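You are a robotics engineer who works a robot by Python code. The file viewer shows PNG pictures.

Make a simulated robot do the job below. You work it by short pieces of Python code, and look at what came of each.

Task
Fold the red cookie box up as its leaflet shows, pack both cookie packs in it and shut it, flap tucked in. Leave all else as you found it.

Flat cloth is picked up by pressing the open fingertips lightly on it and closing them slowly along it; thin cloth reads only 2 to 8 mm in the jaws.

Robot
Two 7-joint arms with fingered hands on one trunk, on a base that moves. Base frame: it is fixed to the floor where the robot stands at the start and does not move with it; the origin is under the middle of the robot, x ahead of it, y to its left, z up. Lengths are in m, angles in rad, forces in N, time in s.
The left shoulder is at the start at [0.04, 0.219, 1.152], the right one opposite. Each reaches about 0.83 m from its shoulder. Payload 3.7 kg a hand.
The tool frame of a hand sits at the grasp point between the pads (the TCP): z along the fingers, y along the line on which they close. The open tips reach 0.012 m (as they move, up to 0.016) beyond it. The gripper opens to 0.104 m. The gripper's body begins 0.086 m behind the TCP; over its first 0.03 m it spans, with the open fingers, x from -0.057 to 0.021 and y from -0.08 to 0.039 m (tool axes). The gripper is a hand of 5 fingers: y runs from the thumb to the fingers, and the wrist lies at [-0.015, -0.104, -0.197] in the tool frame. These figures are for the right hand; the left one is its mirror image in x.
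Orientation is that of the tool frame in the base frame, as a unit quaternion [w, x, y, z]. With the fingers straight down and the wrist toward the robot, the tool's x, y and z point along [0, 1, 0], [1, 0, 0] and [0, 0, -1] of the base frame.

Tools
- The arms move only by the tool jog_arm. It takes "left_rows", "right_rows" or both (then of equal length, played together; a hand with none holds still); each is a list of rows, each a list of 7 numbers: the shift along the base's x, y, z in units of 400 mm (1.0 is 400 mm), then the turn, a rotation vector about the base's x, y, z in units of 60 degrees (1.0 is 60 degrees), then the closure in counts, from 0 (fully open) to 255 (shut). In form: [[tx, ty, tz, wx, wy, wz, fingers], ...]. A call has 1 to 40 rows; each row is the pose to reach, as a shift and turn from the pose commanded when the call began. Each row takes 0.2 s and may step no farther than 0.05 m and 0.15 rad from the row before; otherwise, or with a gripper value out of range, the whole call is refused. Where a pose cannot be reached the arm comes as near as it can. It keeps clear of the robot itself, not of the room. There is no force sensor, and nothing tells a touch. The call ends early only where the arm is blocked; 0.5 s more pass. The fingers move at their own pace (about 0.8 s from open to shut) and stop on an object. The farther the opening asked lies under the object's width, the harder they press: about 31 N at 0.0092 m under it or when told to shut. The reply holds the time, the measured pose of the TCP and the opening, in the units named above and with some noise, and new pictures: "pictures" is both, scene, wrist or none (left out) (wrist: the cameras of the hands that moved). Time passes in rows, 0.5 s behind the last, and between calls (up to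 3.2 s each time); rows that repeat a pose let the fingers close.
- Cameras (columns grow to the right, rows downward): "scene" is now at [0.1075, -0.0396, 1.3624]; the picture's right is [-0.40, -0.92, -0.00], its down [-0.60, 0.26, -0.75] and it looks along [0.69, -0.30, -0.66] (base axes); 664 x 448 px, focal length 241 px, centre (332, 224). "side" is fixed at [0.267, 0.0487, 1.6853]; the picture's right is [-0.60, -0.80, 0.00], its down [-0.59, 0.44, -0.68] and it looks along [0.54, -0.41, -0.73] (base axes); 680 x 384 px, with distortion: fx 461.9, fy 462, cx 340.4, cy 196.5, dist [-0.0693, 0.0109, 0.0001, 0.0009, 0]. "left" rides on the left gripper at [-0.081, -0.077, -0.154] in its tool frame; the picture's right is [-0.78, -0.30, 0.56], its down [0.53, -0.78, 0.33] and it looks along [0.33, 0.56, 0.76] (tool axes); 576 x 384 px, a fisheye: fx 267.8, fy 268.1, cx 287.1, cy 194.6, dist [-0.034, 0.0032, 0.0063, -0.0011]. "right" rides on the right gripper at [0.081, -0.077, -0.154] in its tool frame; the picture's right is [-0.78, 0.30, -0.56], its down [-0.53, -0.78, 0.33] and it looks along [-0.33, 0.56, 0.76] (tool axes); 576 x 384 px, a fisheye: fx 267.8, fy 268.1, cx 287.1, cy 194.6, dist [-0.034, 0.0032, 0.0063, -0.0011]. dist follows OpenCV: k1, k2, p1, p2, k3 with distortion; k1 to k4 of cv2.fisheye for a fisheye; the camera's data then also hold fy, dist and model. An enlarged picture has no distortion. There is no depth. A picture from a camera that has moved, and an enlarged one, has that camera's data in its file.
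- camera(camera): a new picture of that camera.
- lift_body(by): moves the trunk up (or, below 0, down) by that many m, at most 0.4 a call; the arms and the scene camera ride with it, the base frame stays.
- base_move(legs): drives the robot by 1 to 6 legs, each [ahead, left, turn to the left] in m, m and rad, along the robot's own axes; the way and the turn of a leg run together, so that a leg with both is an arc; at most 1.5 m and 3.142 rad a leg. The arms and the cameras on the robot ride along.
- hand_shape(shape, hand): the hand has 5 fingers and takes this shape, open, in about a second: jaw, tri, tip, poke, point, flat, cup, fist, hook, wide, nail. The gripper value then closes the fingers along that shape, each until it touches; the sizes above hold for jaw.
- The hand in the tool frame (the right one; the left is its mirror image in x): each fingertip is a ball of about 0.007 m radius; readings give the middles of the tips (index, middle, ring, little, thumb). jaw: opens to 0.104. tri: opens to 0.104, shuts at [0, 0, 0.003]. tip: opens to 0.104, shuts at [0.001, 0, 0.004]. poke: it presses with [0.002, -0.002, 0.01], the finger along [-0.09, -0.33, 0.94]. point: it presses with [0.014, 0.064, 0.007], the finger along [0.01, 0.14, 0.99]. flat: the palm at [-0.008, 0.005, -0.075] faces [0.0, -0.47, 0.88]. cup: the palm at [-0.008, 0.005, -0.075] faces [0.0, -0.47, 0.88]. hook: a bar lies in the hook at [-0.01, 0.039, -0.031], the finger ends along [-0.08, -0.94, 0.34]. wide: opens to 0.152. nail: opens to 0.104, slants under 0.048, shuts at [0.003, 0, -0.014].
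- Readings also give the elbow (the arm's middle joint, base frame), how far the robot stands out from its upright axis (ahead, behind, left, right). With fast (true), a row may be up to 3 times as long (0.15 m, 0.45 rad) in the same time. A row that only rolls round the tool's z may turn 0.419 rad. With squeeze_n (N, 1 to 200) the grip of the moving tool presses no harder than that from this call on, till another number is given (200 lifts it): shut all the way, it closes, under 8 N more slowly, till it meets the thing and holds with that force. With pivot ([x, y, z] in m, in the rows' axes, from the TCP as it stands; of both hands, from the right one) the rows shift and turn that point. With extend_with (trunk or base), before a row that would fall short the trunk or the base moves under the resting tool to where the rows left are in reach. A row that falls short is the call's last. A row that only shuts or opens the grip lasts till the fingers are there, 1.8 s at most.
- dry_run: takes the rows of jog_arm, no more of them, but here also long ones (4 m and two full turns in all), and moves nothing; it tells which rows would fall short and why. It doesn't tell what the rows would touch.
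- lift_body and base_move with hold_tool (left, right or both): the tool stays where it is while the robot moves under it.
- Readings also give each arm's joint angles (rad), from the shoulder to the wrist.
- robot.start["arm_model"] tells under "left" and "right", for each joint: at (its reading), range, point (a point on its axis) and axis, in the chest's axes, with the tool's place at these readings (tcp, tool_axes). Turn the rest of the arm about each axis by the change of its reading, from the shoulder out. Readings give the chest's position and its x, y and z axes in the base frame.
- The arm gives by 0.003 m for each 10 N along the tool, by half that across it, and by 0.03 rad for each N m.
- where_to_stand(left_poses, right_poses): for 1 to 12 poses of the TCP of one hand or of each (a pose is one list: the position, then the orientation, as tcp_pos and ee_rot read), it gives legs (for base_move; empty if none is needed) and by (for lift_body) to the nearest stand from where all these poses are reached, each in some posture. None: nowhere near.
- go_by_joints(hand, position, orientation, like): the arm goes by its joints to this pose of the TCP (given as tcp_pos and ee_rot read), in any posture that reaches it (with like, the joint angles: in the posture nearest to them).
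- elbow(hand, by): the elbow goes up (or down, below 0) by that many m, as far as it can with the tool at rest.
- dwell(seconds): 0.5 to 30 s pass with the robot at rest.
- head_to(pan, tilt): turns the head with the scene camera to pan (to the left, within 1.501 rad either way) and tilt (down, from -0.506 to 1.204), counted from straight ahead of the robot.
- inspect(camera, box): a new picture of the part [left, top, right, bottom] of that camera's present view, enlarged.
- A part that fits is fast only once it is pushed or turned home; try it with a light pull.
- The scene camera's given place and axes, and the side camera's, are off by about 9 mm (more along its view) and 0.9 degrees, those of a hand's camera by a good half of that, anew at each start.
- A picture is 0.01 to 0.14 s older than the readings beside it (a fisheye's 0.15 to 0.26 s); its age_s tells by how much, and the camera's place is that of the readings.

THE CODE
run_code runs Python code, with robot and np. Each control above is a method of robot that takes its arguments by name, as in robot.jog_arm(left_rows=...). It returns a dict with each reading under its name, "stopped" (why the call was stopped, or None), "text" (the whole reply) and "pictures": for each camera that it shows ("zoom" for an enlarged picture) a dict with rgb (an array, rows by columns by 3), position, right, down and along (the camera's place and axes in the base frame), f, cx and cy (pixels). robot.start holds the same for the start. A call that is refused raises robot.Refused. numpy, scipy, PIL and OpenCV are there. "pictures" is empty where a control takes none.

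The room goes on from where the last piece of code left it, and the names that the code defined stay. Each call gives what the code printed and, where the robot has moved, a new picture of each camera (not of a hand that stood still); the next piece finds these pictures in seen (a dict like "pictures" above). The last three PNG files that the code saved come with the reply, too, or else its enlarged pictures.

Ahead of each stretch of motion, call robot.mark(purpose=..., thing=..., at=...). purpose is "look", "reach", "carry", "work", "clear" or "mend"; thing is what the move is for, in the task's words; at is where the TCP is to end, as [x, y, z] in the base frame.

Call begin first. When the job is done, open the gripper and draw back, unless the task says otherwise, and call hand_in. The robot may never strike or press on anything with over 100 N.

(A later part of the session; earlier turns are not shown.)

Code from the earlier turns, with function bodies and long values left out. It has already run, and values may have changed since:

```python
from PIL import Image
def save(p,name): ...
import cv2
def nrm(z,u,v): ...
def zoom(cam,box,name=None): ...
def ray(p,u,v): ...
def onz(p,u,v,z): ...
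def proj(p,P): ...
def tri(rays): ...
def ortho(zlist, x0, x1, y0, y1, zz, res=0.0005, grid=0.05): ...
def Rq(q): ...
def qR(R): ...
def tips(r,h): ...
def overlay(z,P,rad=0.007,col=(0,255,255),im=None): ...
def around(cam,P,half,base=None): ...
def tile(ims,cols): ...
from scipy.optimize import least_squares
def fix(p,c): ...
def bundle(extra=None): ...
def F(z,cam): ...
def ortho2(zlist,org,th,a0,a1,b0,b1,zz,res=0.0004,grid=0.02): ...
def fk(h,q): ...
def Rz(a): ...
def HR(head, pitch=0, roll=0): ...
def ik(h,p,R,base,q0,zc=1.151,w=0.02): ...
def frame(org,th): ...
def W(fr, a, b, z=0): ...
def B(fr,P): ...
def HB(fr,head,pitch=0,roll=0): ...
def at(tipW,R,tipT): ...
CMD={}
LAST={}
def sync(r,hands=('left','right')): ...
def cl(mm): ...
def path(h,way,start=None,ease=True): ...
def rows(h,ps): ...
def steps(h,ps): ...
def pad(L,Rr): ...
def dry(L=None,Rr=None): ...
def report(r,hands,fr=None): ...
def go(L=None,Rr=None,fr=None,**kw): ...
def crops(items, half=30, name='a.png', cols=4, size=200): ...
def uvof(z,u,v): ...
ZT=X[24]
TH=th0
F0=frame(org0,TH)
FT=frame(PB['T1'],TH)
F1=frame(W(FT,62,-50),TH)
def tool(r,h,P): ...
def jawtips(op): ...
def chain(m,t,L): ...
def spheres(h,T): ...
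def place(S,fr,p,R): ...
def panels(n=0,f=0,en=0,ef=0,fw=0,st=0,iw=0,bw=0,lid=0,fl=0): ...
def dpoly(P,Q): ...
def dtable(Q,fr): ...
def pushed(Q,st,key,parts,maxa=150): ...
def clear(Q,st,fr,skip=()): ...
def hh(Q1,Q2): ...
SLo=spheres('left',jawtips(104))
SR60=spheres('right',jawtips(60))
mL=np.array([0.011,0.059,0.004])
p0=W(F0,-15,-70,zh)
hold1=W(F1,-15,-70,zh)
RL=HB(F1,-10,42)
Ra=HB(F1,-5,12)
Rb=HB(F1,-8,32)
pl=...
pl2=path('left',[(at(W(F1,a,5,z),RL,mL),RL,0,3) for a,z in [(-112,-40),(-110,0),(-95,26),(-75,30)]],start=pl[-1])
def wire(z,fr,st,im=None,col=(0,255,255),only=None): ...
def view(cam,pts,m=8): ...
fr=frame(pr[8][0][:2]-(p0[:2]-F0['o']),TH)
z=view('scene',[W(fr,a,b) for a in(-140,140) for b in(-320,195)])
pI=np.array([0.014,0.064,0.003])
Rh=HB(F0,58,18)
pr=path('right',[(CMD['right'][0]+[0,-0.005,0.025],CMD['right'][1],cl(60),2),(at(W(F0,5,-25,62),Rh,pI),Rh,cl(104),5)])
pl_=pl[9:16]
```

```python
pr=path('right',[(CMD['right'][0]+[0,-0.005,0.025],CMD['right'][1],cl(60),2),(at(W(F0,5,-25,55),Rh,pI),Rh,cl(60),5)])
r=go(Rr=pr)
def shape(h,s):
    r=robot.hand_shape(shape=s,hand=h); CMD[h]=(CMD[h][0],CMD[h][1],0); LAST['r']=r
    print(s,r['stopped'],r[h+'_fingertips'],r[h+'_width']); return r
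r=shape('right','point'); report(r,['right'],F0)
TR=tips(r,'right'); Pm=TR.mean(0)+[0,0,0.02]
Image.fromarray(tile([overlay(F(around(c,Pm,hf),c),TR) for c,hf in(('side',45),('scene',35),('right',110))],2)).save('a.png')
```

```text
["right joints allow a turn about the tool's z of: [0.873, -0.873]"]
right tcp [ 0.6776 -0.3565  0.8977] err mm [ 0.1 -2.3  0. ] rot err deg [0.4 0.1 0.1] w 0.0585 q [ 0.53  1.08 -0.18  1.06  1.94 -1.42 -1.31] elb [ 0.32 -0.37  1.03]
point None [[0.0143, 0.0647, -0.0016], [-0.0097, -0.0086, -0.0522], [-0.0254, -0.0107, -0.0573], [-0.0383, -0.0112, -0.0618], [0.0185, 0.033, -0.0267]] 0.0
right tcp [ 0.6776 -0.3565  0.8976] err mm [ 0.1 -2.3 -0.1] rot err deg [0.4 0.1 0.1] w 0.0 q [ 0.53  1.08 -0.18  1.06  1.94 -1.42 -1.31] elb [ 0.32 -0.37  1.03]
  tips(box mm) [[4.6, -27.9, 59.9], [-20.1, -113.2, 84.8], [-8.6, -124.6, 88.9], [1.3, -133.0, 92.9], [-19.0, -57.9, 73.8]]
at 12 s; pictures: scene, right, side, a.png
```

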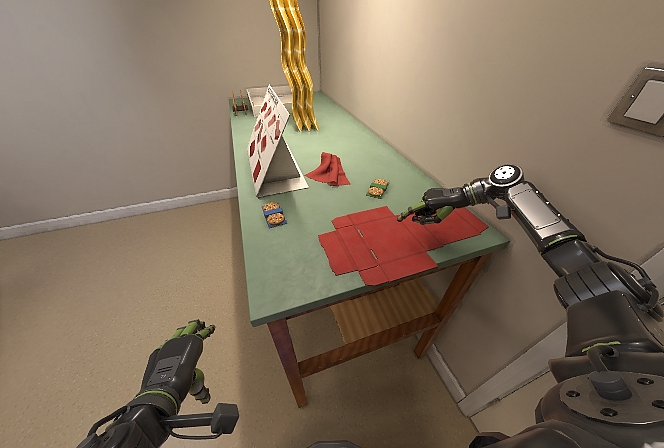

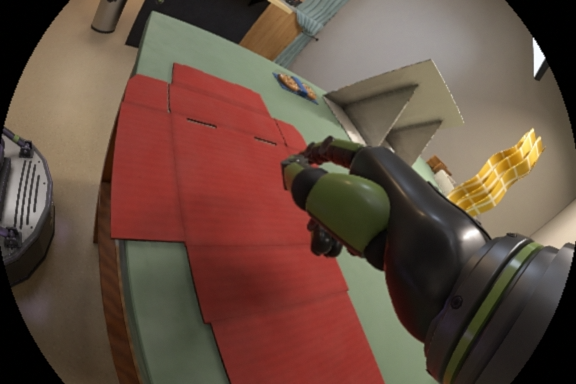

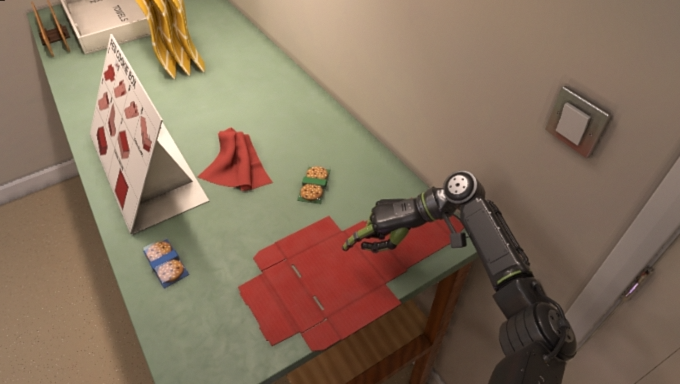

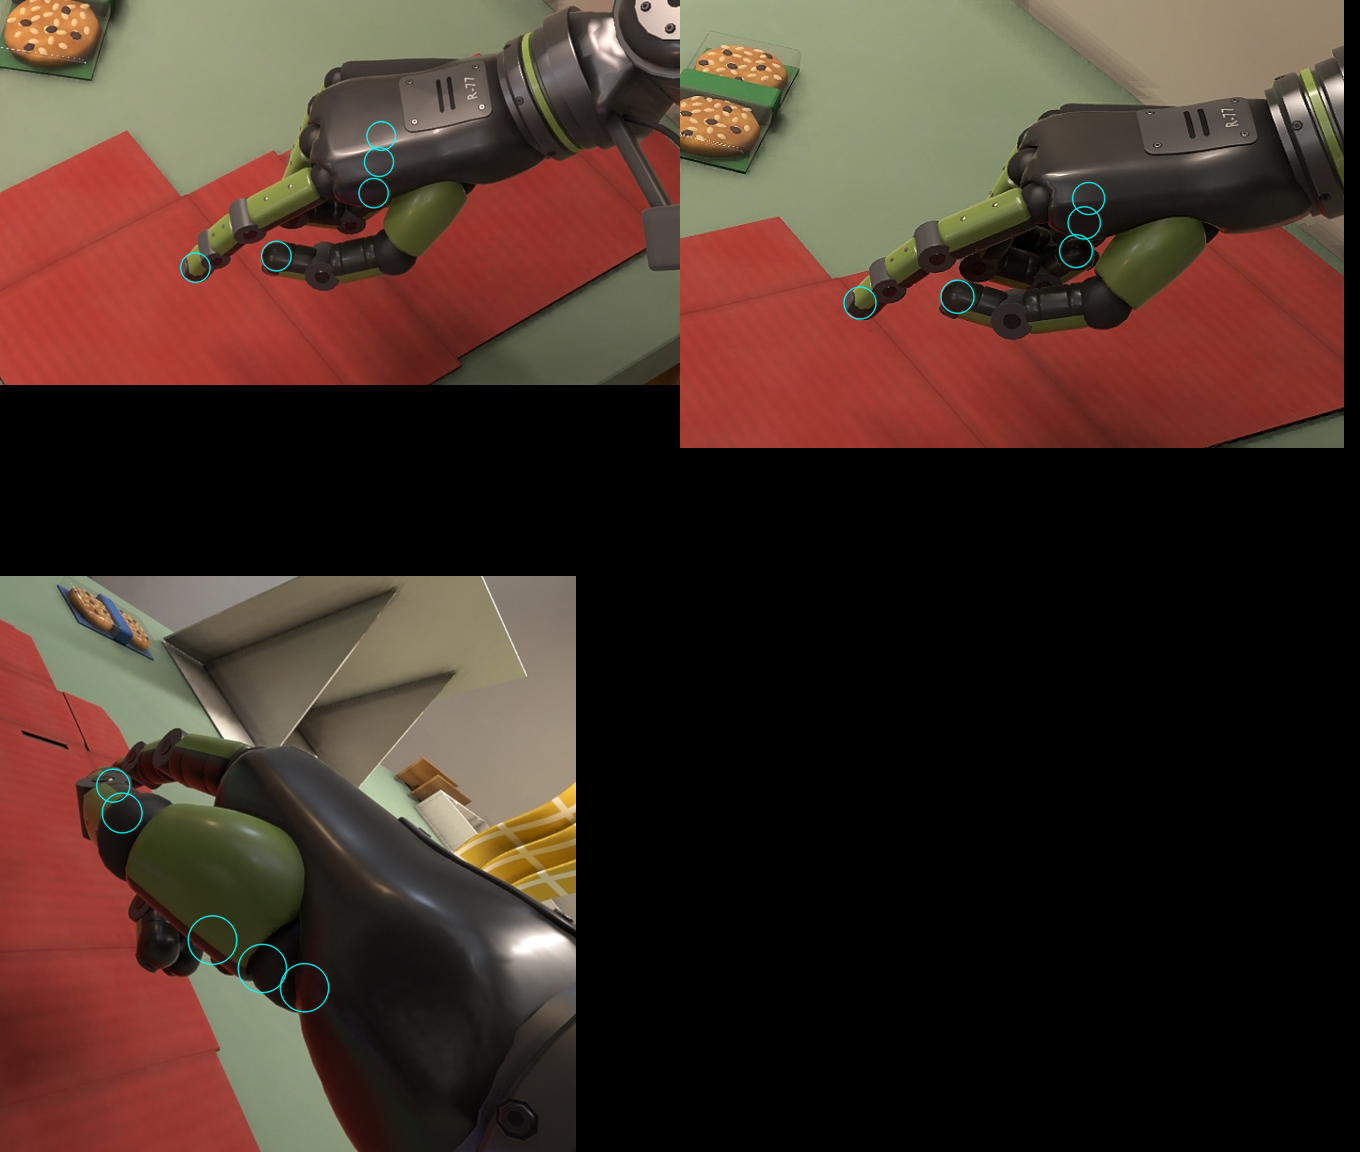

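```python
zz={c:F(around(c,Pm,hf),c) for c,hf in(('side',45),('scene',35),('right',110))}
for n,obs in {'thIP':[('side',321,276),('scene',332,321),('right',84,800-576)],'thMP':[('side',397,255),('scene',425,307),('right',124,845-576)],'midPIP':[('scene',297,268),('side',305,212)],'DIP':[('side',205,253),('scene',208,290),('right',134,757-576)],'PIP':[('side',244,228),('scene',256,258),('right',168,750-576)]}.items():
    P,e=tri([ray(zz[c],u,v) for c,u,v in obs]); print(n,np.round(tool(r,'right',P),1),np.round(B(F0,P),1),e)
```

```text
thIP [ 37.7  16.7 -39.8] [-45.6 -64.4  81.2] [0.0015, 0.001, 0.0006]
thMP [ 35.7 -10.5 -63.9] [-61.4 -93.8  95.5] [0.001, 0.0029, 0.0025]
midPIP [-16.8  16.  -20.7] [  3.4 -88.7  62.6] [0.0023, 0.0023]
DIP [ 20.1  63.8 -20.1] [ -3.8 -30.5  77.2] [0.0024, 0.004, 0.0022]
PIP [ 18.9  53.3 -42.6] [-11.7 -45.6  95.3] [0.0014, 0.0026, 0.0017]
at 12 s; pictures: 168_zoom.png, 170_zoom.png, 172_zoom.png
```

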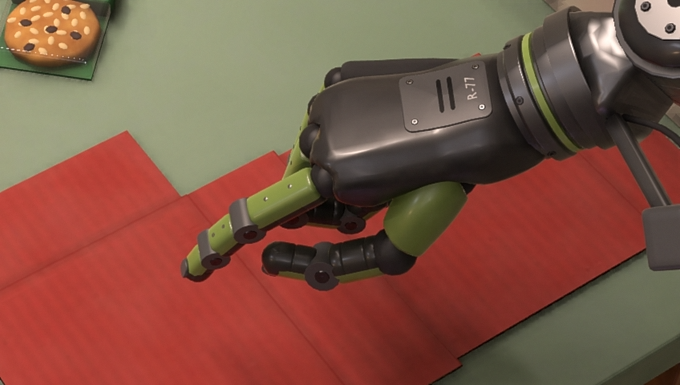

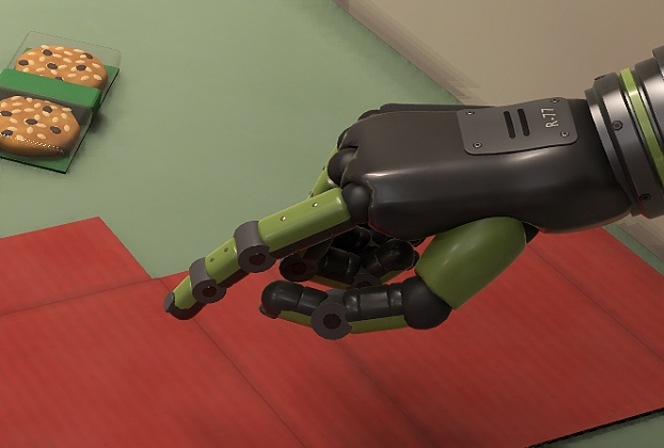

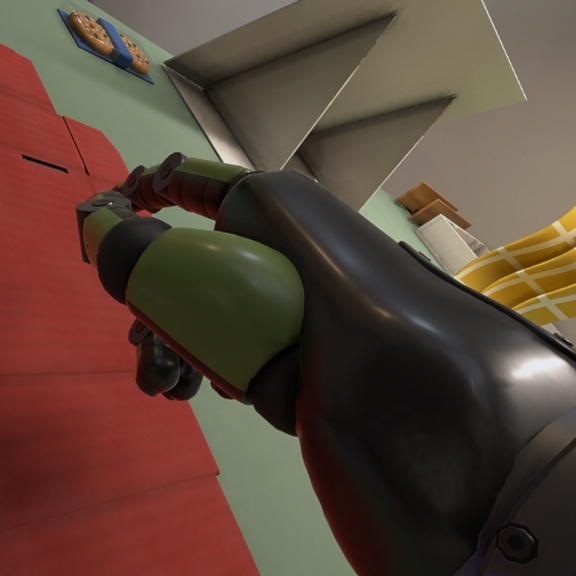

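```python
pI=np.array([0.0143,0.0647,-0.0016])
Rh=HB(F0,58,16,-10)
pr=path('right',[(at(W(F0,5,-25,16),Rh,pI),Rh,0,3),(at(W(F0,5,-25,7),Rh,pI),Rh,0,2)])
robot.mark(purpose='reach',thing='red cookie box blank',at=list(pr[-1][0]))
r=go(Rr=pr,fr=F0); print(r['right_fingertips'])
```

```text
["right joints allow a turn about the tool's z of: [0.698, -1.745]"]
right tcp [ 0.6777 -0.3579  0.8527] err mm [-2.6 -1.7  2.7] rot err deg [ 0.2 -0.4 -0.1] w 0.0 q [ 0.31  1.07 -0.09  1.19  1.91 -1.21 -1.46] elb [ 0.3  -0.37  1.01]
  tips(box mm) [[3.8, -28.4, 9.7], [-27.3, -108.5, 47.6], [-17.1, -119.6, 52.8], [-8.8, -126.2, 60.4], [-24.1, -57.5, 22.6]]
[[0.0126, 0.064, -0.0012], [-0.0102, -0.0073, -0.058], [-0.0254, -0.0104, -0.0615], [-0.0371, -0.0099, -0.0672], [0.0183, 0.03, -0.0259]]
at 14 s; pictures: scene, right, side
```

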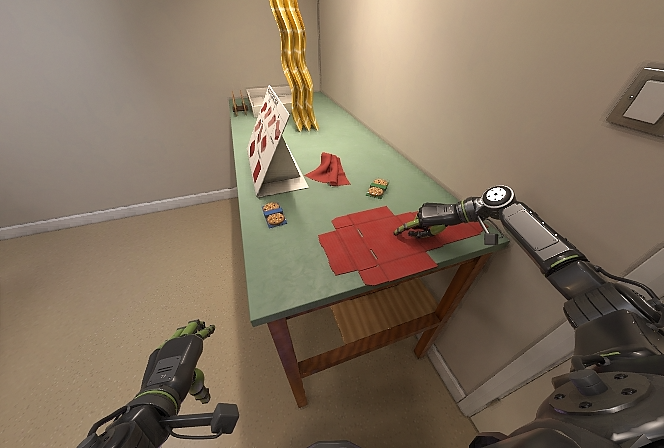

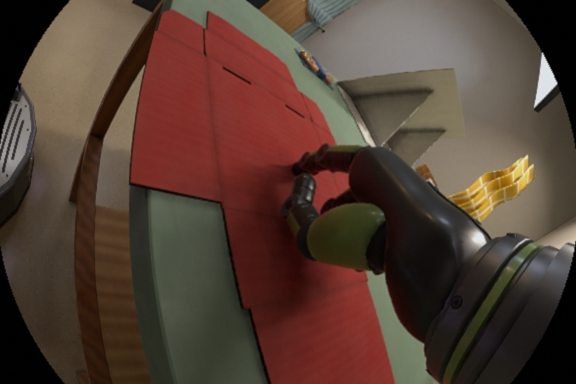

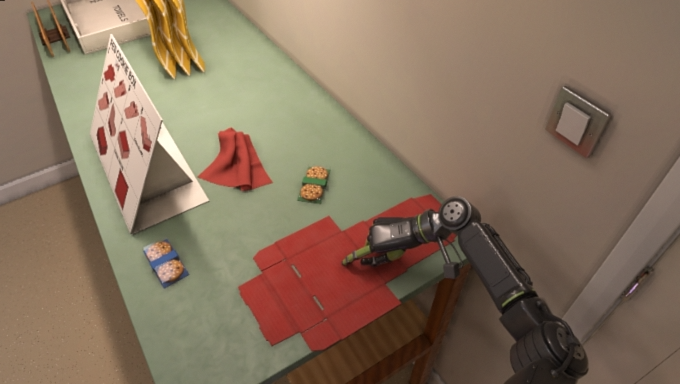

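```python
s0=at(W(F0,5,-25,6.5),Rh,pI); s1=at(W(F1,5,-25,6.5),Rh,pI); d=(s1-s0)/np.linalg.norm(s1-s0)
robot.mark(purpose='carry',thing='red cookie box blank: slide it to the table corner so its flaps overhang',at=list(s1))
r=go(Rr=path('right',[(s0+d*0.04,Rh,0,4)]),fr=F0); print(r['right_fingertips'])
fr=frame(F0['o']+d[:2]*0.04,TH)
z=view('scene',[W(fr,a,b) for a in(-140,140) for b in(-320,195)]); Image.fromarray(wire(z,fr,{})).save('a.png')
```

```text
["right joints allow a turn about the tool's z of: [0.698, -2.094]"]
right tcp [ 0.674  -0.3165  0.8533] err mm [-2.1 -0.   3.8] rot err deg [ 0.3 -0.4 -0.2] w 0.0 q [ 0.2   1.09 -0.09  1.38  1.91 -1.09 -1.35] elb [ 0.28 -0.38  1.01]
  tips(box mm) [[-3.6, 11.8, 9.1], [-34.2, -67.6, 48.2], [-24.0, -78.7, 53.3], [-15.7, -85.3, 60.9], [-31.0, -16.6, 23.3]]
[[0.013, 0.0627, -0.0002], [-0.0102, -0.0073, -0.058], [-0.0254, -0.0104, -0.0615], [-0.0371, -0.0099, -0.0672], [0.0183, 0.03, -0.0259]]
at 15 s; pictures: scene, right, side, a.png
```

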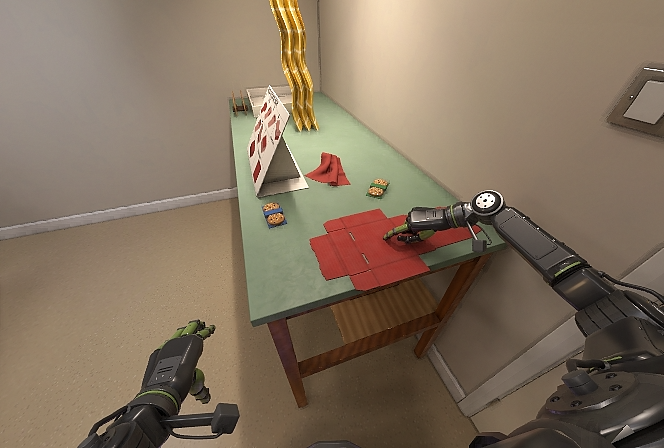

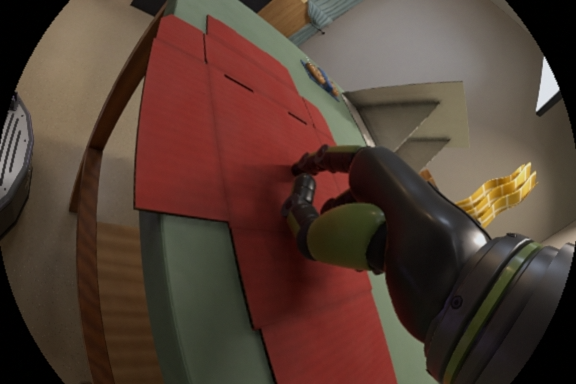

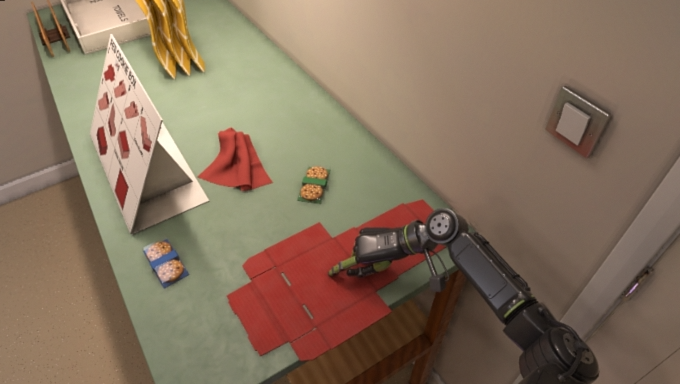

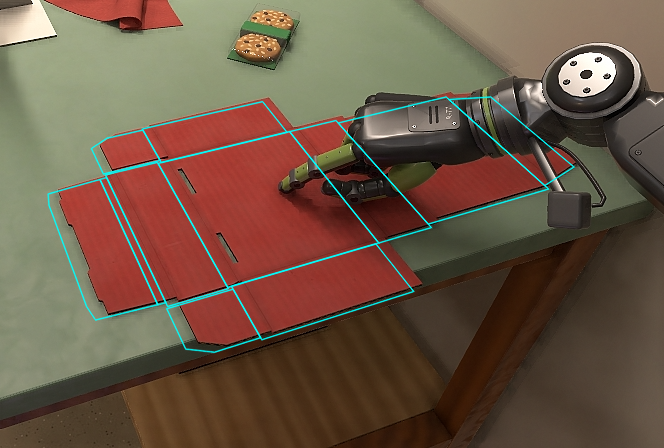

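```python
from scipy.ndimage import map_coordinates
def redmask(z):
    im=z['rgb'].astype(np.float32); return ((im[...,0]>1.9*im[...,1])&(im[...,0]>55)&(im[...,2]>0.7*im[...,1])).astype(np.uint8)
def sdf(z):
    m=cv2.morphologyEx(redmask(z),cv2.MORPH_OPEN,np.ones((2,2),np.uint8))
    return (cv2.distanceTransform(1-m,cv2.DIST_L2,5)-cv2.distanceTransform(m,cv2.DIST_L2,5))
EDGES={'n':[0,1],'f':[0,1],'en':[1,2,3],'ef':[1,2,3],'iw':[1,3,5],'bw':[1,3],'lid':[1,3],'fl':[1,2,3]}
def WW(fr,L): return np.c_[fr['o']+L[:,:2]@Rz(fr['th'])[:2,:2].T/1000,ZT+L[:,2]/1000]
def edgepts(st,edges,n=10,dz=1):
    P=panels(**st); out=[]
    for k,es in edges.items():
        for i in es:
            s=np.linspace(0.08,0.92,n)[:,None]; out.append(P[k][i]*(1-s)+P[k][(i+1)%len(P[k])]*s+[0,0,dz])
    return np.vstack(out)
def fitpose(zs,fr,st={},free=(),edges=EDGES,fixpose=False):
    D=[sdf(z) for z in zs]
    def mk(x):
        s=dict(st); s.update({k:x[3+i] for i,k in enumerate(free)})
        return frame(fr['o']+x[:2]/1000,fr['th']+np.radians(x[2])),s
    def res(x):
        f,s=mk(x); Pw=WW(f,edgepts(s,edges)); out=[]
        for z,d in zip(zs,D):
            uv=proj(z,Pw); sc=np.linalg.norm(Pw-z['position'],axis=1)/z['f']*1000
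            v=map_coordinates(d,[uv[:,1],uv[:,0]],order=1,cval=np.nan)*sc; out.append(np.nan_to_num(v,nan=30))
        return np.r_[np.concatenate(out),x[:3]*(30 if fixpose else 0.001)]
    x=np.r_[0,0,0,[st.get(k,0) for k in free]].astype(float)
    for fs in (6,2,0.7): x=least_squares(res,x,loss='cauchy',f_scale=fs,diff_step=None,x_scale=1).x
    f,s=mk(x); rr=res(x)
    print('shift mm',np.round(x[:2],1),'yaw',round(np.degrees(f['th']),2),'in table frame',np.round(B(FT,np.r_[f['o'],ZT])[:2],1),{k:round(s[k],1) for k in free},'inliers',int((abs(rr)<1).sum()),len(rr))
    return f,s
z2=view('side',[W(fr,a,b) for a in(-140,140) for b in(-320,195)])
fa,_=fitpose([z],fr); fb,_=fitpose([z2],fr); print(B(fa,tips(r,'right')[0]))
Image.fromarray(tile([wire(z,fa,{}),wire(z2,fa,{})],2)).save('a.png')
```

```text
shift mm [  0.6 -11.2] yaw -3.99 in table frame [ 120.  -372.4] {} inliers 85 203
shift mm [ -0.4 -11.1] yaw -4.04 in table frame [ 119.  -372.3] {} inliers 77 203
[  1.9191 -16.3592   9.0952]
at 15 s; pictures: a.png
```

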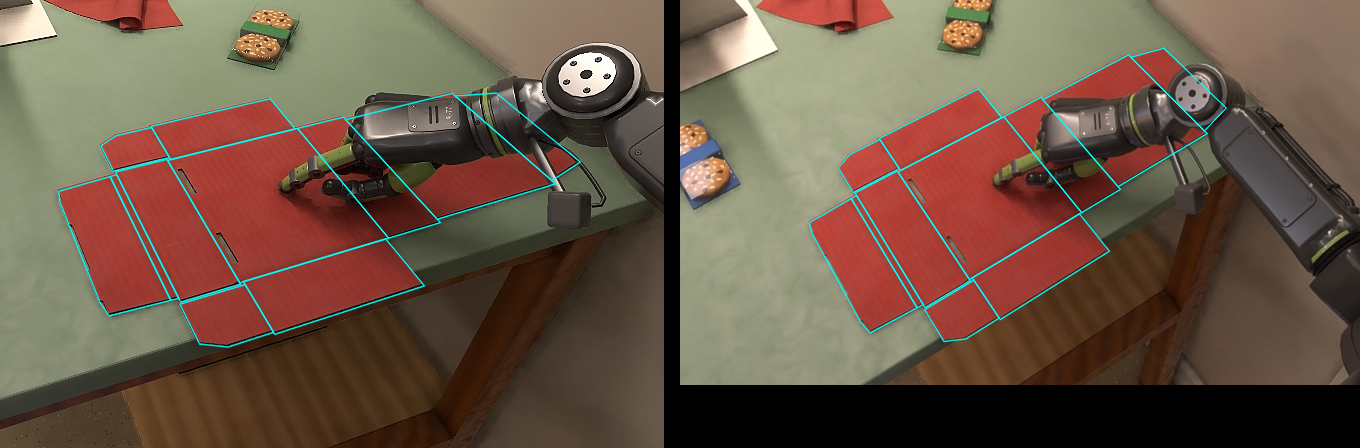

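```python
cp=CMD['right'][0]; rem=np.r_[F1['o']-fa['o'],0]; d=rem/np.linalg.norm(rem); print(rem)
pr=path('right',[(cp+[0,0,-0.0025],Rh,0,1),(cp+[0,0,-0.0025]+d*0.13,Rh,0,6)])
r=go(Rr=pr,fr=F0); print(r['right_fingertips'])
fr=frame(fa['o']+d[:2]*0.115,fa['th'])
z=view('scene',[W(fr,a,b) for a in(-150,150) for b in(-340,215)])
fa,_=fitpose([z],fr); print(B(fa,tips(r,'right')[0]))
Image.fromarray(wire(z,fa,{})).save('a.png')
```

```text
[-0.0332  0.3258  0.    ]
["right joints allow a turn about the tool's z of: [2.967, -2.793]"]
right tcp [ 0.6627 -0.1888  0.8528] err mm [-0.3 -1.7  5.8] rot err deg [ 0.7 -0.8 -0.2] w 0.0 q [ 0.14  1.09 -0.21  1.8   1.66 -0.83 -0.93] elb [ 0.27 -0.38  1.01]
  tips(box mm) [[-26.1, 137.8, 9.0], [-55.5, 58.5, 47.5], [-45.4, 47.3, 52.6], [-37.2, 40.7, 60.2], [-52.1, 109.7, 23.0]]
[[0.014, 0.0617, -0.0006], [-0.0102, -0.0073, -0.058], [-0.0254, -0.0104, -0.0615], [-0.0371, -0.0099, -0.0672], [0.0183, 0.03, -0.0259]]
shift mm [-0.9  3.3] yaw -3.77 in table frame [  98.4 -256. ] {} inliers 51 203
[ 0.9735 -6.7306  9.0309]
at 17 s; pictures: scene, right, side, a.png
```

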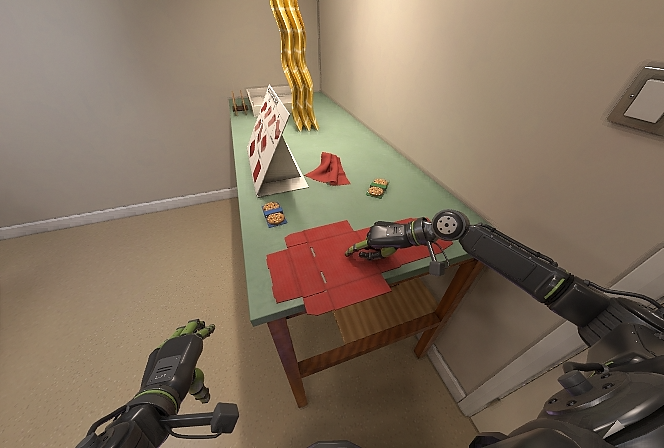

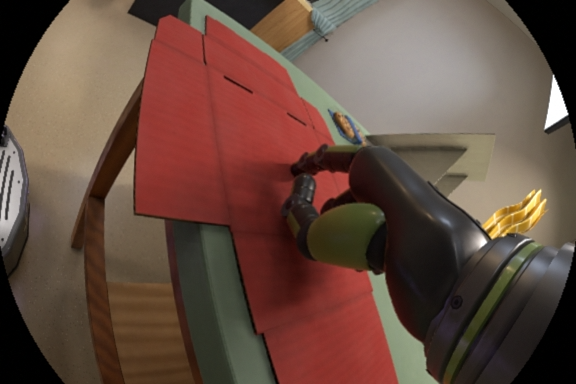

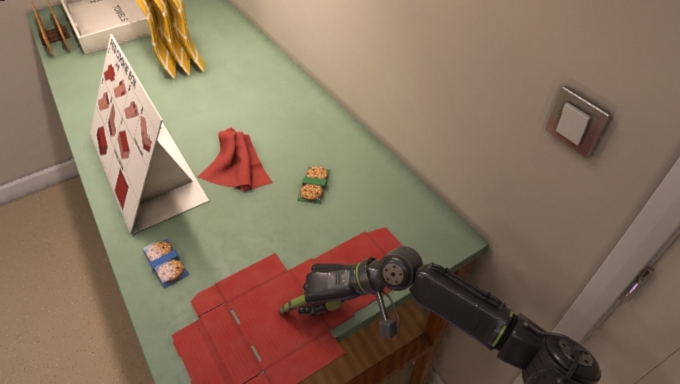

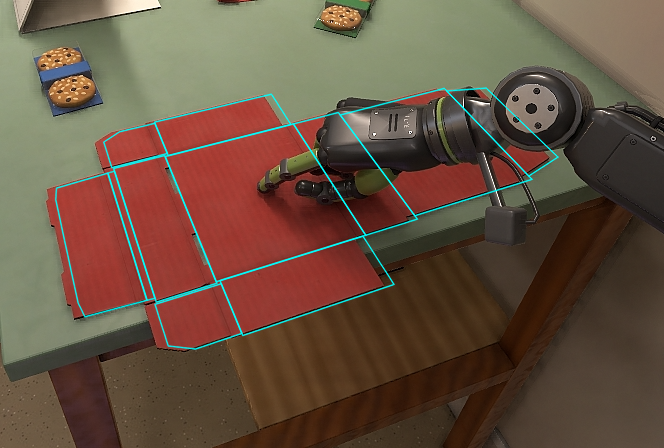

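```python
im=z['rgb'].astype(float)
for nm,(u,v) in {'card':(120,250),'card2':(300,300),'lid':(470,180),'table':(100,120),'shelf':(350,370),'leg':(80,410),'apron':(520,270),'cookie':(70,92)}.items(): print(nm,im[v-2:v+3,u-2:u+3].mean((0,1)))
def redmask(z):
    im=cv2.GaussianBlur(z['rgb'].astype(np.float32),(0,0),0.7); R_,G_,B_=im[...,0],im[...,1],im[...,2]
    return ((R_>1.6*G_)&(R_>50)&((G_-B_)<0.16*(R_-B_))).astype(np.uint8)
fa,_=fitpose([z],frame(fa['o']+[0,0.009],fa['th'])); print(B(fa,tips(r,'right')[0]))
Image.fromarray(tile([wire(z,fa,{}),np.repeat(redmask(z)[...,None]*255,3,2)],2)).save('a.png')
```

```text
card [148.84  59.64  50.88]
card2 [145.44  55.04  47.8 ]
lid [132.16  47.6   39.32]
table [140.92 150.12 119.08]
shelf [77.44 48.76 25.92]
leg [71.92 42.12 40.68]
apron [67.24 54.12 42.24]
cookie [179.72 123.16  71.92]
shift mm [-0. -0.] yaw -3.77 in table frame [  97.7 -247. ] {} inliers 61 203
[  1.5652 -15.7111   9.0309]
at 17 s; pictures: a.png
```

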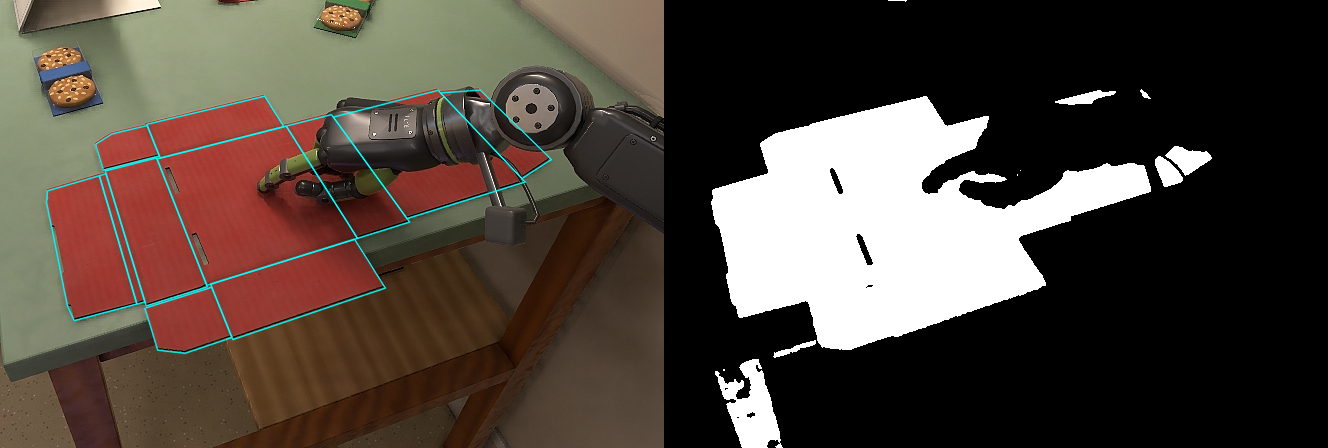

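```python
def numjac(res,h=0.2):
    def J(x): return np.stack([(res(x+h*e)-res(x-h*e))/(2*h) for e in np.eye(len(x))],1)
    return J
def fitpose(zs,fr,st={},free=(),edges=EDGES,fixpose=False):
    D=[cv2.GaussianBlur(sdf(z).astype(np.float64),(0,0),1.0) for z in zs]
    def mk(x):
        s=dict(st); s.update({k:x[3+i] for i,k in enumerate(free)})
        return frame(fr['o']+x[:2]/1000,fr['th']+np.radians(x[2])),s
    def res(x):
        f,s=mk(x); Pw=WW(f,edgepts(s,edges)); out=[]
        for z,d in zip(zs,D):
            uv=proj(z,Pw); sc=np.linalg.norm(Pw-z['position'],axis=1)/z['f']*1000
            v=map_coordinates(d,[uv[:,1],uv[:,0]],order=1,cval=np.nan)*sc; out.append(np.nan_to_num(v,nan=30))
        return np.r_[np.concatenate(out),x[:3]*(30 if fixpose else 0.001)]
    x=np.r_[0,0,0,[st.get(k,0) for k in free]].astype(float)
    for fs in (6,2,0.7): x=least_squares(res,x,jac=numjac(res),loss='cauchy',f_scale=fs).x
    f,s=mk(x); rr=res(x)
    print('shift mm',np.round(x[:2],1),'yaw',round(np.degrees(f['th']),2),'in table frame',np.round(B(FT,np.r_[f['o'],ZT])[:2],1),{k:round(s[k],1) for k in free},'inliers',int((abs(rr)<1).sum()),len(rr))
    return f,s
fa,_=fitpose([z],fa); print(B(fa,tips(r,'right')[0]))
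F1=frame(W(FT,62,-48),TH)
cp=CMD['right'][0]; rem=np.r_[F1['o']-fa['o'],0]; print(rem)
pr=path('right',[(cp+rem,Rh,0,10)])
pl=path('left',[(at([0.525,0.20,0.815],Rb,mL),Rb,0,4),(at(W(F1,-135,15,-44),RL,mL),RL,0,6)])
for (p,R,c),(q,_,_) in list(zip(pl,pr)):
    f_=frame(fa['o']+(q-cp)[:2],TH); Q=place(SLo,f_,p,R); print(clear(Q,{},f_),hh(Q,place(SR60,f_,q,Rh)))
d_=dry(pl,pr)
if 'every row' in d_['text']:
    robot.mark(purpose='carry',thing='red cookie box blank: slide it to the table corner so its flaps overhang',at=list(cp+rem))
    r=go(pl,pr,fr=F1)
    z=view('scene',[W(F1,a,b) for a in(-150,150) for b in(-340,215)])
    fa,_=fitpose([z],F1); print(B(fa,tips(r,'right')[0]))
    Image.fromarray(wire(z,fa,{})).save('a.png')
```

```text
shift mm [-0.1 -0.8] yaw -3.68 in table frame [  97.7 -247.8] {} inliers 94 203
[  1.5843 -14.9421   9.0309]
[-0.0204  0.2019  0.    ]
{} (343, 7, 7)
{} (336, 0, 0)
{} (319, 0, 0)
{} (292, 0, 0)
{} (255, 0, 0)
{} (215, 0, 0)
{} (179, 0, 0)
{} (152, 0, 0)
{'n': (13, 3)} (137, 0, 0)
{'n': (12, 3)} (132, 0, 0)
left rows 10 max step [0.039 0.086]
right rows 10 max step [0.03 0.  ]
every row is in reach
left fingertips at the last pose, as now bent (base frame): [[0.523, 0.095, 0.817], [0.529, 0.111, 0.817], [0.531, 0.128, 0.82], [0.521, 0.146, 0.832], [0.44, 0.122, 0.739]]
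right fingertips at the last pose, as now bent (base frame): [[0.663, 0.073, 0.862], [0.628, -0.004, 0.902], [0.637, -0.015, 0.908], [0.645, -0.023, 0.915], [0.635, 0.046, 0.877]]
["left joints allow a turn about the tool's z of: [2.967, -1.571]", "right joints allow a turn about the tool's z of: [1.571, -4.189]"]
left tcp [0.4811 0.1111 0.7796] err mm [-0.9 -0.6  0.5] rot err deg [-0.1  0.1  0.2] w 0.1035 q [ 0.18  0.49 -1.58  2.09 -1.19 -1.34  1.5 ] elb [0.28 0.47 0.87]
  tips(box mm) [[-139.7, -2.2, -43.6], [-135.7, 14.7, -43.9], [-135.3, 32.2, -40.1], [-147.2, 49.3, -28.0], [-226.5, 18.5, -120.9]]
right tcp [0.641  0.0137 0.852 ] err mm [-1.6 -1.1  5. ] rot err deg [ 0.7 -0.5 -0. ] w 0.096 q [ 0.34  0.7  -0.55  2.11  0.83 -0.97 -0.22] elb [ 0.33 -0.29  0.92]
  tips(box mm) [[0.3, -14.4, 8.2], [-28.7, -93.9, 46.7], [-18.6, -105.0, 51.8], [-10.3, -111.6, 59.3], [-25.6, -42.7, 22.2]]
shift mm [-0.7 -0.9] yaw -3.62 in table frame [ 61.4 -49. ] {} inliers 89 203
[  0.7185 -13.4472   8.1902]
at 19 s; pictures: scene, right, left, side, a.png
```

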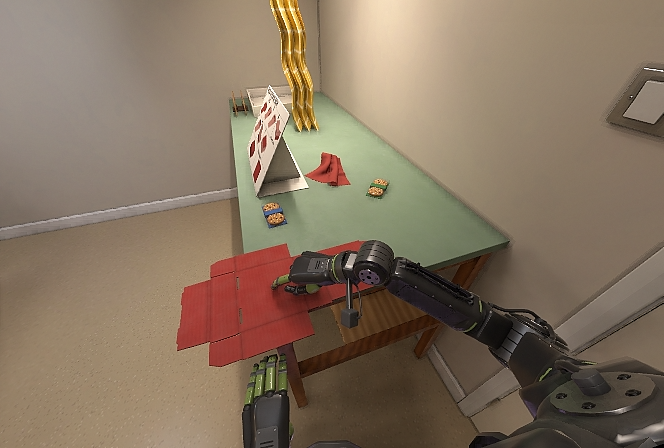

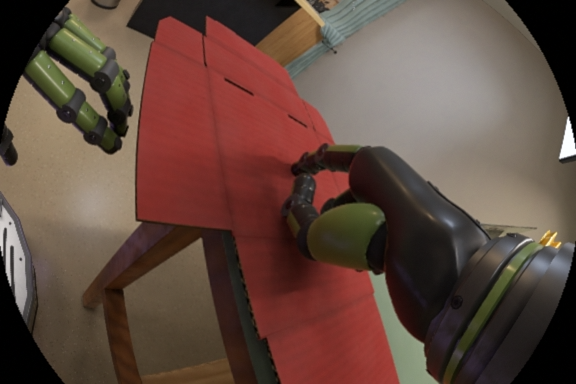

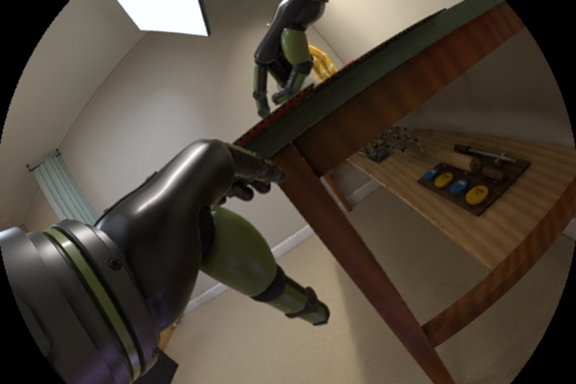

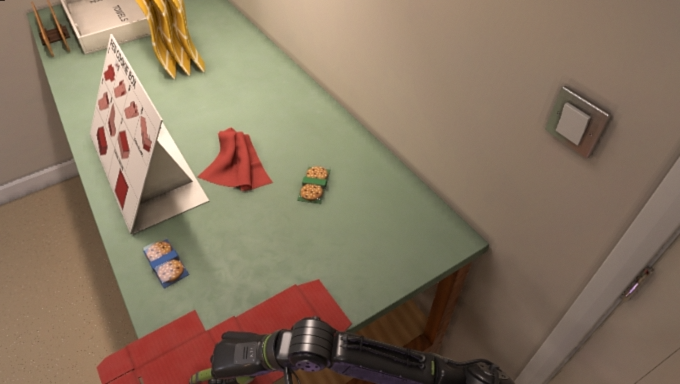

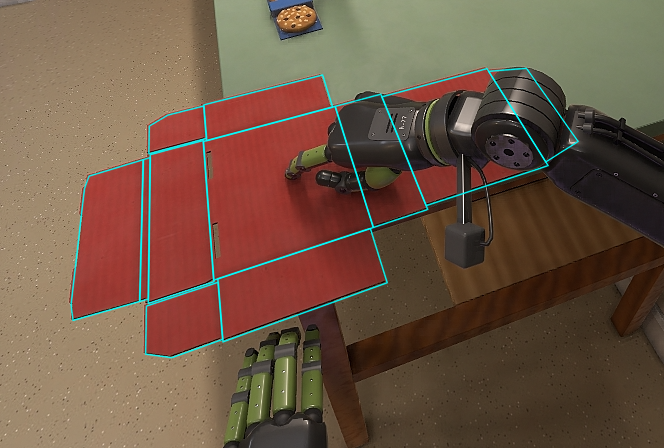

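```python
F1=fa
def capsules(h,caps):
    S=[]
    for a,b,r0,r1,k in caps:
        n=max(2,int(np.linalg.norm(np.array(a)-b)/4)+1)
        for s in np.linspace(0,1,n): S.append(np.r_[np.array(a)*(1-s)+np.array(b)*s,r0*(1-s)+r1*s,k])
    S=np.array(S,float)
    if h=='left': S[:,0]*=-1
    return S
BODY=[([x,25,-80],[x*0.6-5,-35,-115],14,20,5) for x in (6,-12,-30,-42)]+[([-15,-50,-125],[-15,-104,-197],36,45,6),([81,-85,-165],[81,-85,-166],33,33,7)]
POINT=BODY+[([6,32,-75],[11,53,-42],9,8.5,0),([11,53,-42],[13,62,-18],8.5,7.5,0),([13,62,-18],[13.5,63,-1],7.5,7,0),
 ([0,-25,-92],[16,-17,-74],14,15,4),([16,-17,-74],[26,-12,-62],15,11,4),([26,-12,-62],[28,14,-38],9.5,10,4),([28,14,-38],[18.3,30,-26],9,8,4)]
for i,x in enumerate((-11,-26,-40)): POINT+=[([x,33,-76],[x,18,-27-6*i],9,9,i+1),([x,18,-27-6*i],[x,-6,-36-5*i],9,8,i+1),([x,-6,-36-5*i],[x,-8,-58-4*i],8,7,i+1)]
SRp=capsules('right',POINT); SLp=capsules('left',POINT)
def meas(h,r=None):
    r=r or LAST['r']; return np.array(r[h+'_tcp_pos']),Rq(r[h+'_ee_rot'])
QH=place(SRp,F1,*meas('right'))
for an in (90,100,110,120,130): print(an,clear(QH,dict(n=an,f=an),F1,('base',)))
RL=CMD['left'][1]
st=dict(n=0)
for a,z_ in [(-125,-43),(-113,-38),(-112,-20),(-110,0),(-105,15),(-96,26),(-88,30),(-83,30),(-78,30)]:
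    Q=place(SLo,F1,at(W(F1,a,15,z_),RL,mL),RL); print(a,z_,pushed(Q,st,'n',['n','en']),clear(Q,st,F1),hh(Q,QH))
zz=view('scene',[W(F1,a,b) for a in(-100,100) for b in(-140,40)])
im=zz['rgb'].astype(np.uint8).copy()
for q in QH[::2]:
    if q[4]<6: overlay(zz,WW(F1,q[None,:3]),q[3]/1000,im=im)
Image.fromarray(im).save('a.png')
```

```text
90 {'n': (8, 4), 'bw': (15, 1), 'table': (2, 0)}
100 {'n': (1, 4), 'bw': (15, 1), 'table': (2, 0)}
110 {'n': (-5, 4), 'bw': (15, 1), 'table': (2, 0)}
120 {'n': (-9, 4), 'bw': (15, 1), 'table': (2, 0)}
130 {'n': (-10, 4), 'bw': (15, 1), 'table': (2, 0)}
-125 -43 0 {'n': (5, 3)} (103, 0, 4)
-113 -38 8 {'n': (0, 3), 'en': (11, 3)} (92, 0, 4)
-112 -20 25 {'n': (1, 3), 'en': (11, 3)} (82, 0, 4)
-110 0 44 {'n': (1, 3), 'en': (13, 3)} (72, 0, 4)
-105 15 61 {'n': (0, 2)} (65, 0, 4)
-96 26 79 {'n': (0, 2)} (57, 0, 4)
-88 30 94 {'n': (0, 2)} (51, 0, 4)
-83 30 104 {'n': (0, 1)} (48, 0, 4)
-78 30 114 {'n': (0, 1)} (45, 0, 4)
at 19 s; pictures: a.png
```

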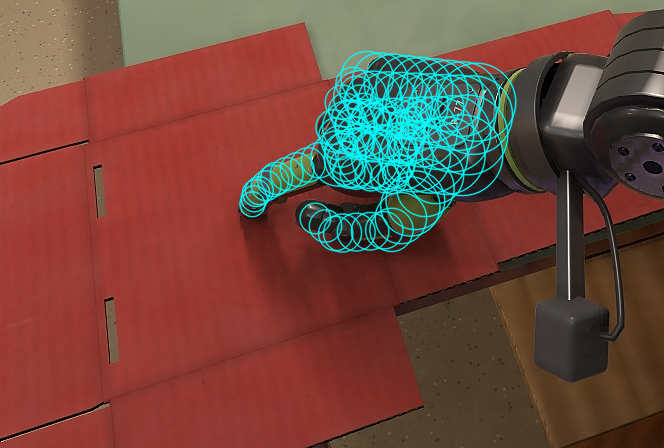

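```python
def LW(a,b,z_,R,tip,c,n,fr=None): return (at(W(fr or F1,a,b,z_),R,tip),R,c,n)
pl=path('left',[LW(-113,15,-38,RL,mL,0,2),LW(-111,15,-5,RL,mL,0,3),LW(-103,15,18,RL,mL,0,2),LW(-93,15,28,RL,mL,0,2),LW(-84,15,30,RL,mL,0,2)])
robot.mark(purpose='work',thing='near side wall of the box: fold it up',at=list(pl[-1][0]))
r=go(pl,fr=F1); print(r['left_fingertips'])
def boxview(cam,fr,a=(-140,140),b=(-100,195),zz=(0,60)): return view(cam,[W(fr,x,y,z_) for x in a for y in b for z_ in zz])
z=boxview('scene',F1); zr=view('right',[W(F1,x,y,z_) for x in(-120,-50) for y in(-80,135) for z_ in(0,60)])
Image.fromarray(tile([wire(z,F1,dict(n=100)),wire(zr,F1,dict(n=100),only=('n','en','base'))],2)).save('a.png')
```

```text
["left joints allow a turn about the tool's z of: [2.618, -1.396]"]
left tcp [0.5284 0.1057 0.854 ] err mm [-3.5 -0.   0.9] rot err deg [-0.3  0.1  0.3] w 0.1032 q [ 0.31  0.44 -1.46  2.27 -0.95 -1.39  1.26] elb [0.32 0.46 0.87]
  tips(box mm) [[-91.5, -1.7, 30.8], [-88.0, 15.5, 30.2], [-88.3, 32.3, 31.6], [-98.4, 50.0, 46.2], [-178.1, 19.9, -46.5]]
[[-0.0063, 0.0582, 0.0034], [0.0112, 0.0581, 0.004], [0.0277, 0.0566, 0.0006], [0.0432, 0.0567, -0.0191], [-0.0004, -0.0597, 0.0013]]
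at 22 s; pictures: scene, right, left, side, a.png
```

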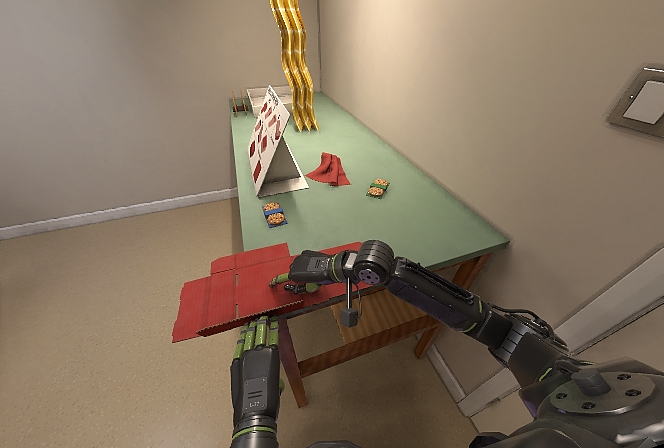

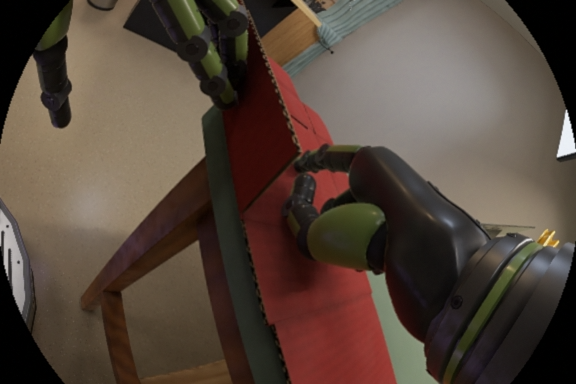

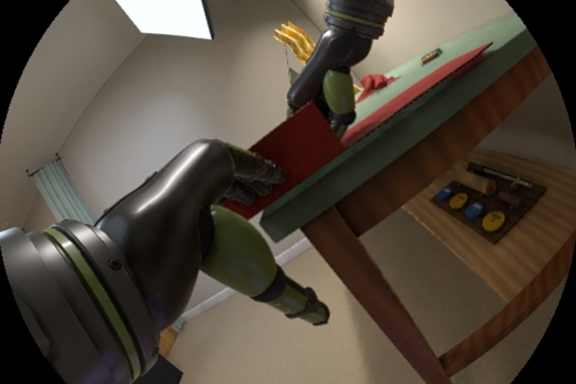

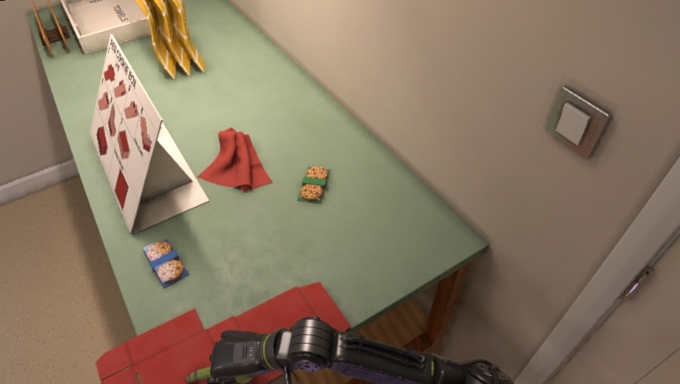

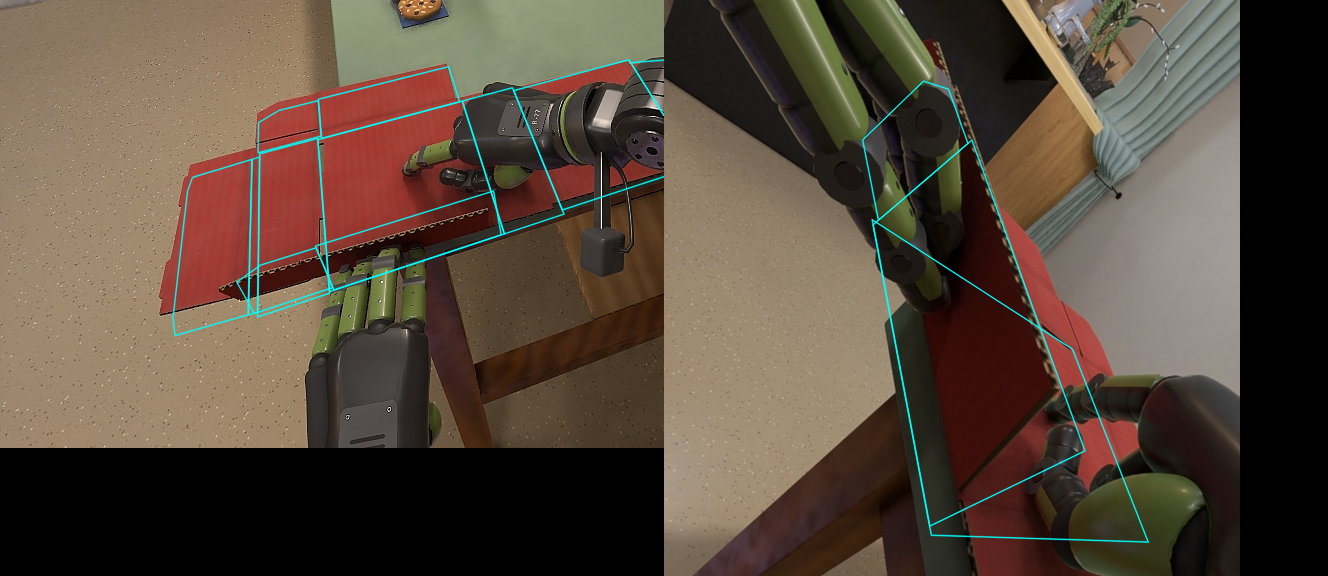

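```python
report(r,['right'],F1); print(r['right_fingertips'])
zl=view('left',[W(F1,x,y,z_) for x in(-100,-50) for y in(-320,135) for z_ in(-10,70)])
z=view('scene',[W(F1,a,b,z_) for a in(-110,150) for b in(-140,215) for z_ in (0,60)])
zr=view('right',[W(F1,x,y,z_) for x in(-100,0) for y in(-140,135) for z_ in(0,60)])
save(z,'a.png');save(zl,'b.png');save(zr,'c.png')
```

```text
right tcp [0.643  0.0143 0.8544] err mm [ 0.4 -0.5  7.4] rot err deg [ 1.2 -0.9 -0.6] w 0.0 q [ 0.34  0.7  -0.54  2.11  0.83 -0.96 -0.21] elb [ 0.33 -0.29  0.92]
  tips(box mm) [[5.3, -9.8, 13.5], [-27.9, -92.1, 48.9], [-18.0, -103.5, 53.9], [-9.9, -110.4, 61.4], [-23.8, -39.7, 26.6]]
[[0.0137, 0.0661, -0.0016], [-0.0102, -0.0073, -0.058], [-0.0254, -0.0104, -0.0615], [-0.0371, -0.0099, -0.0672], [0.0189, 0.0312, -0.0275]]
at 22 s; pictures: a.png, b.png, c.png
```

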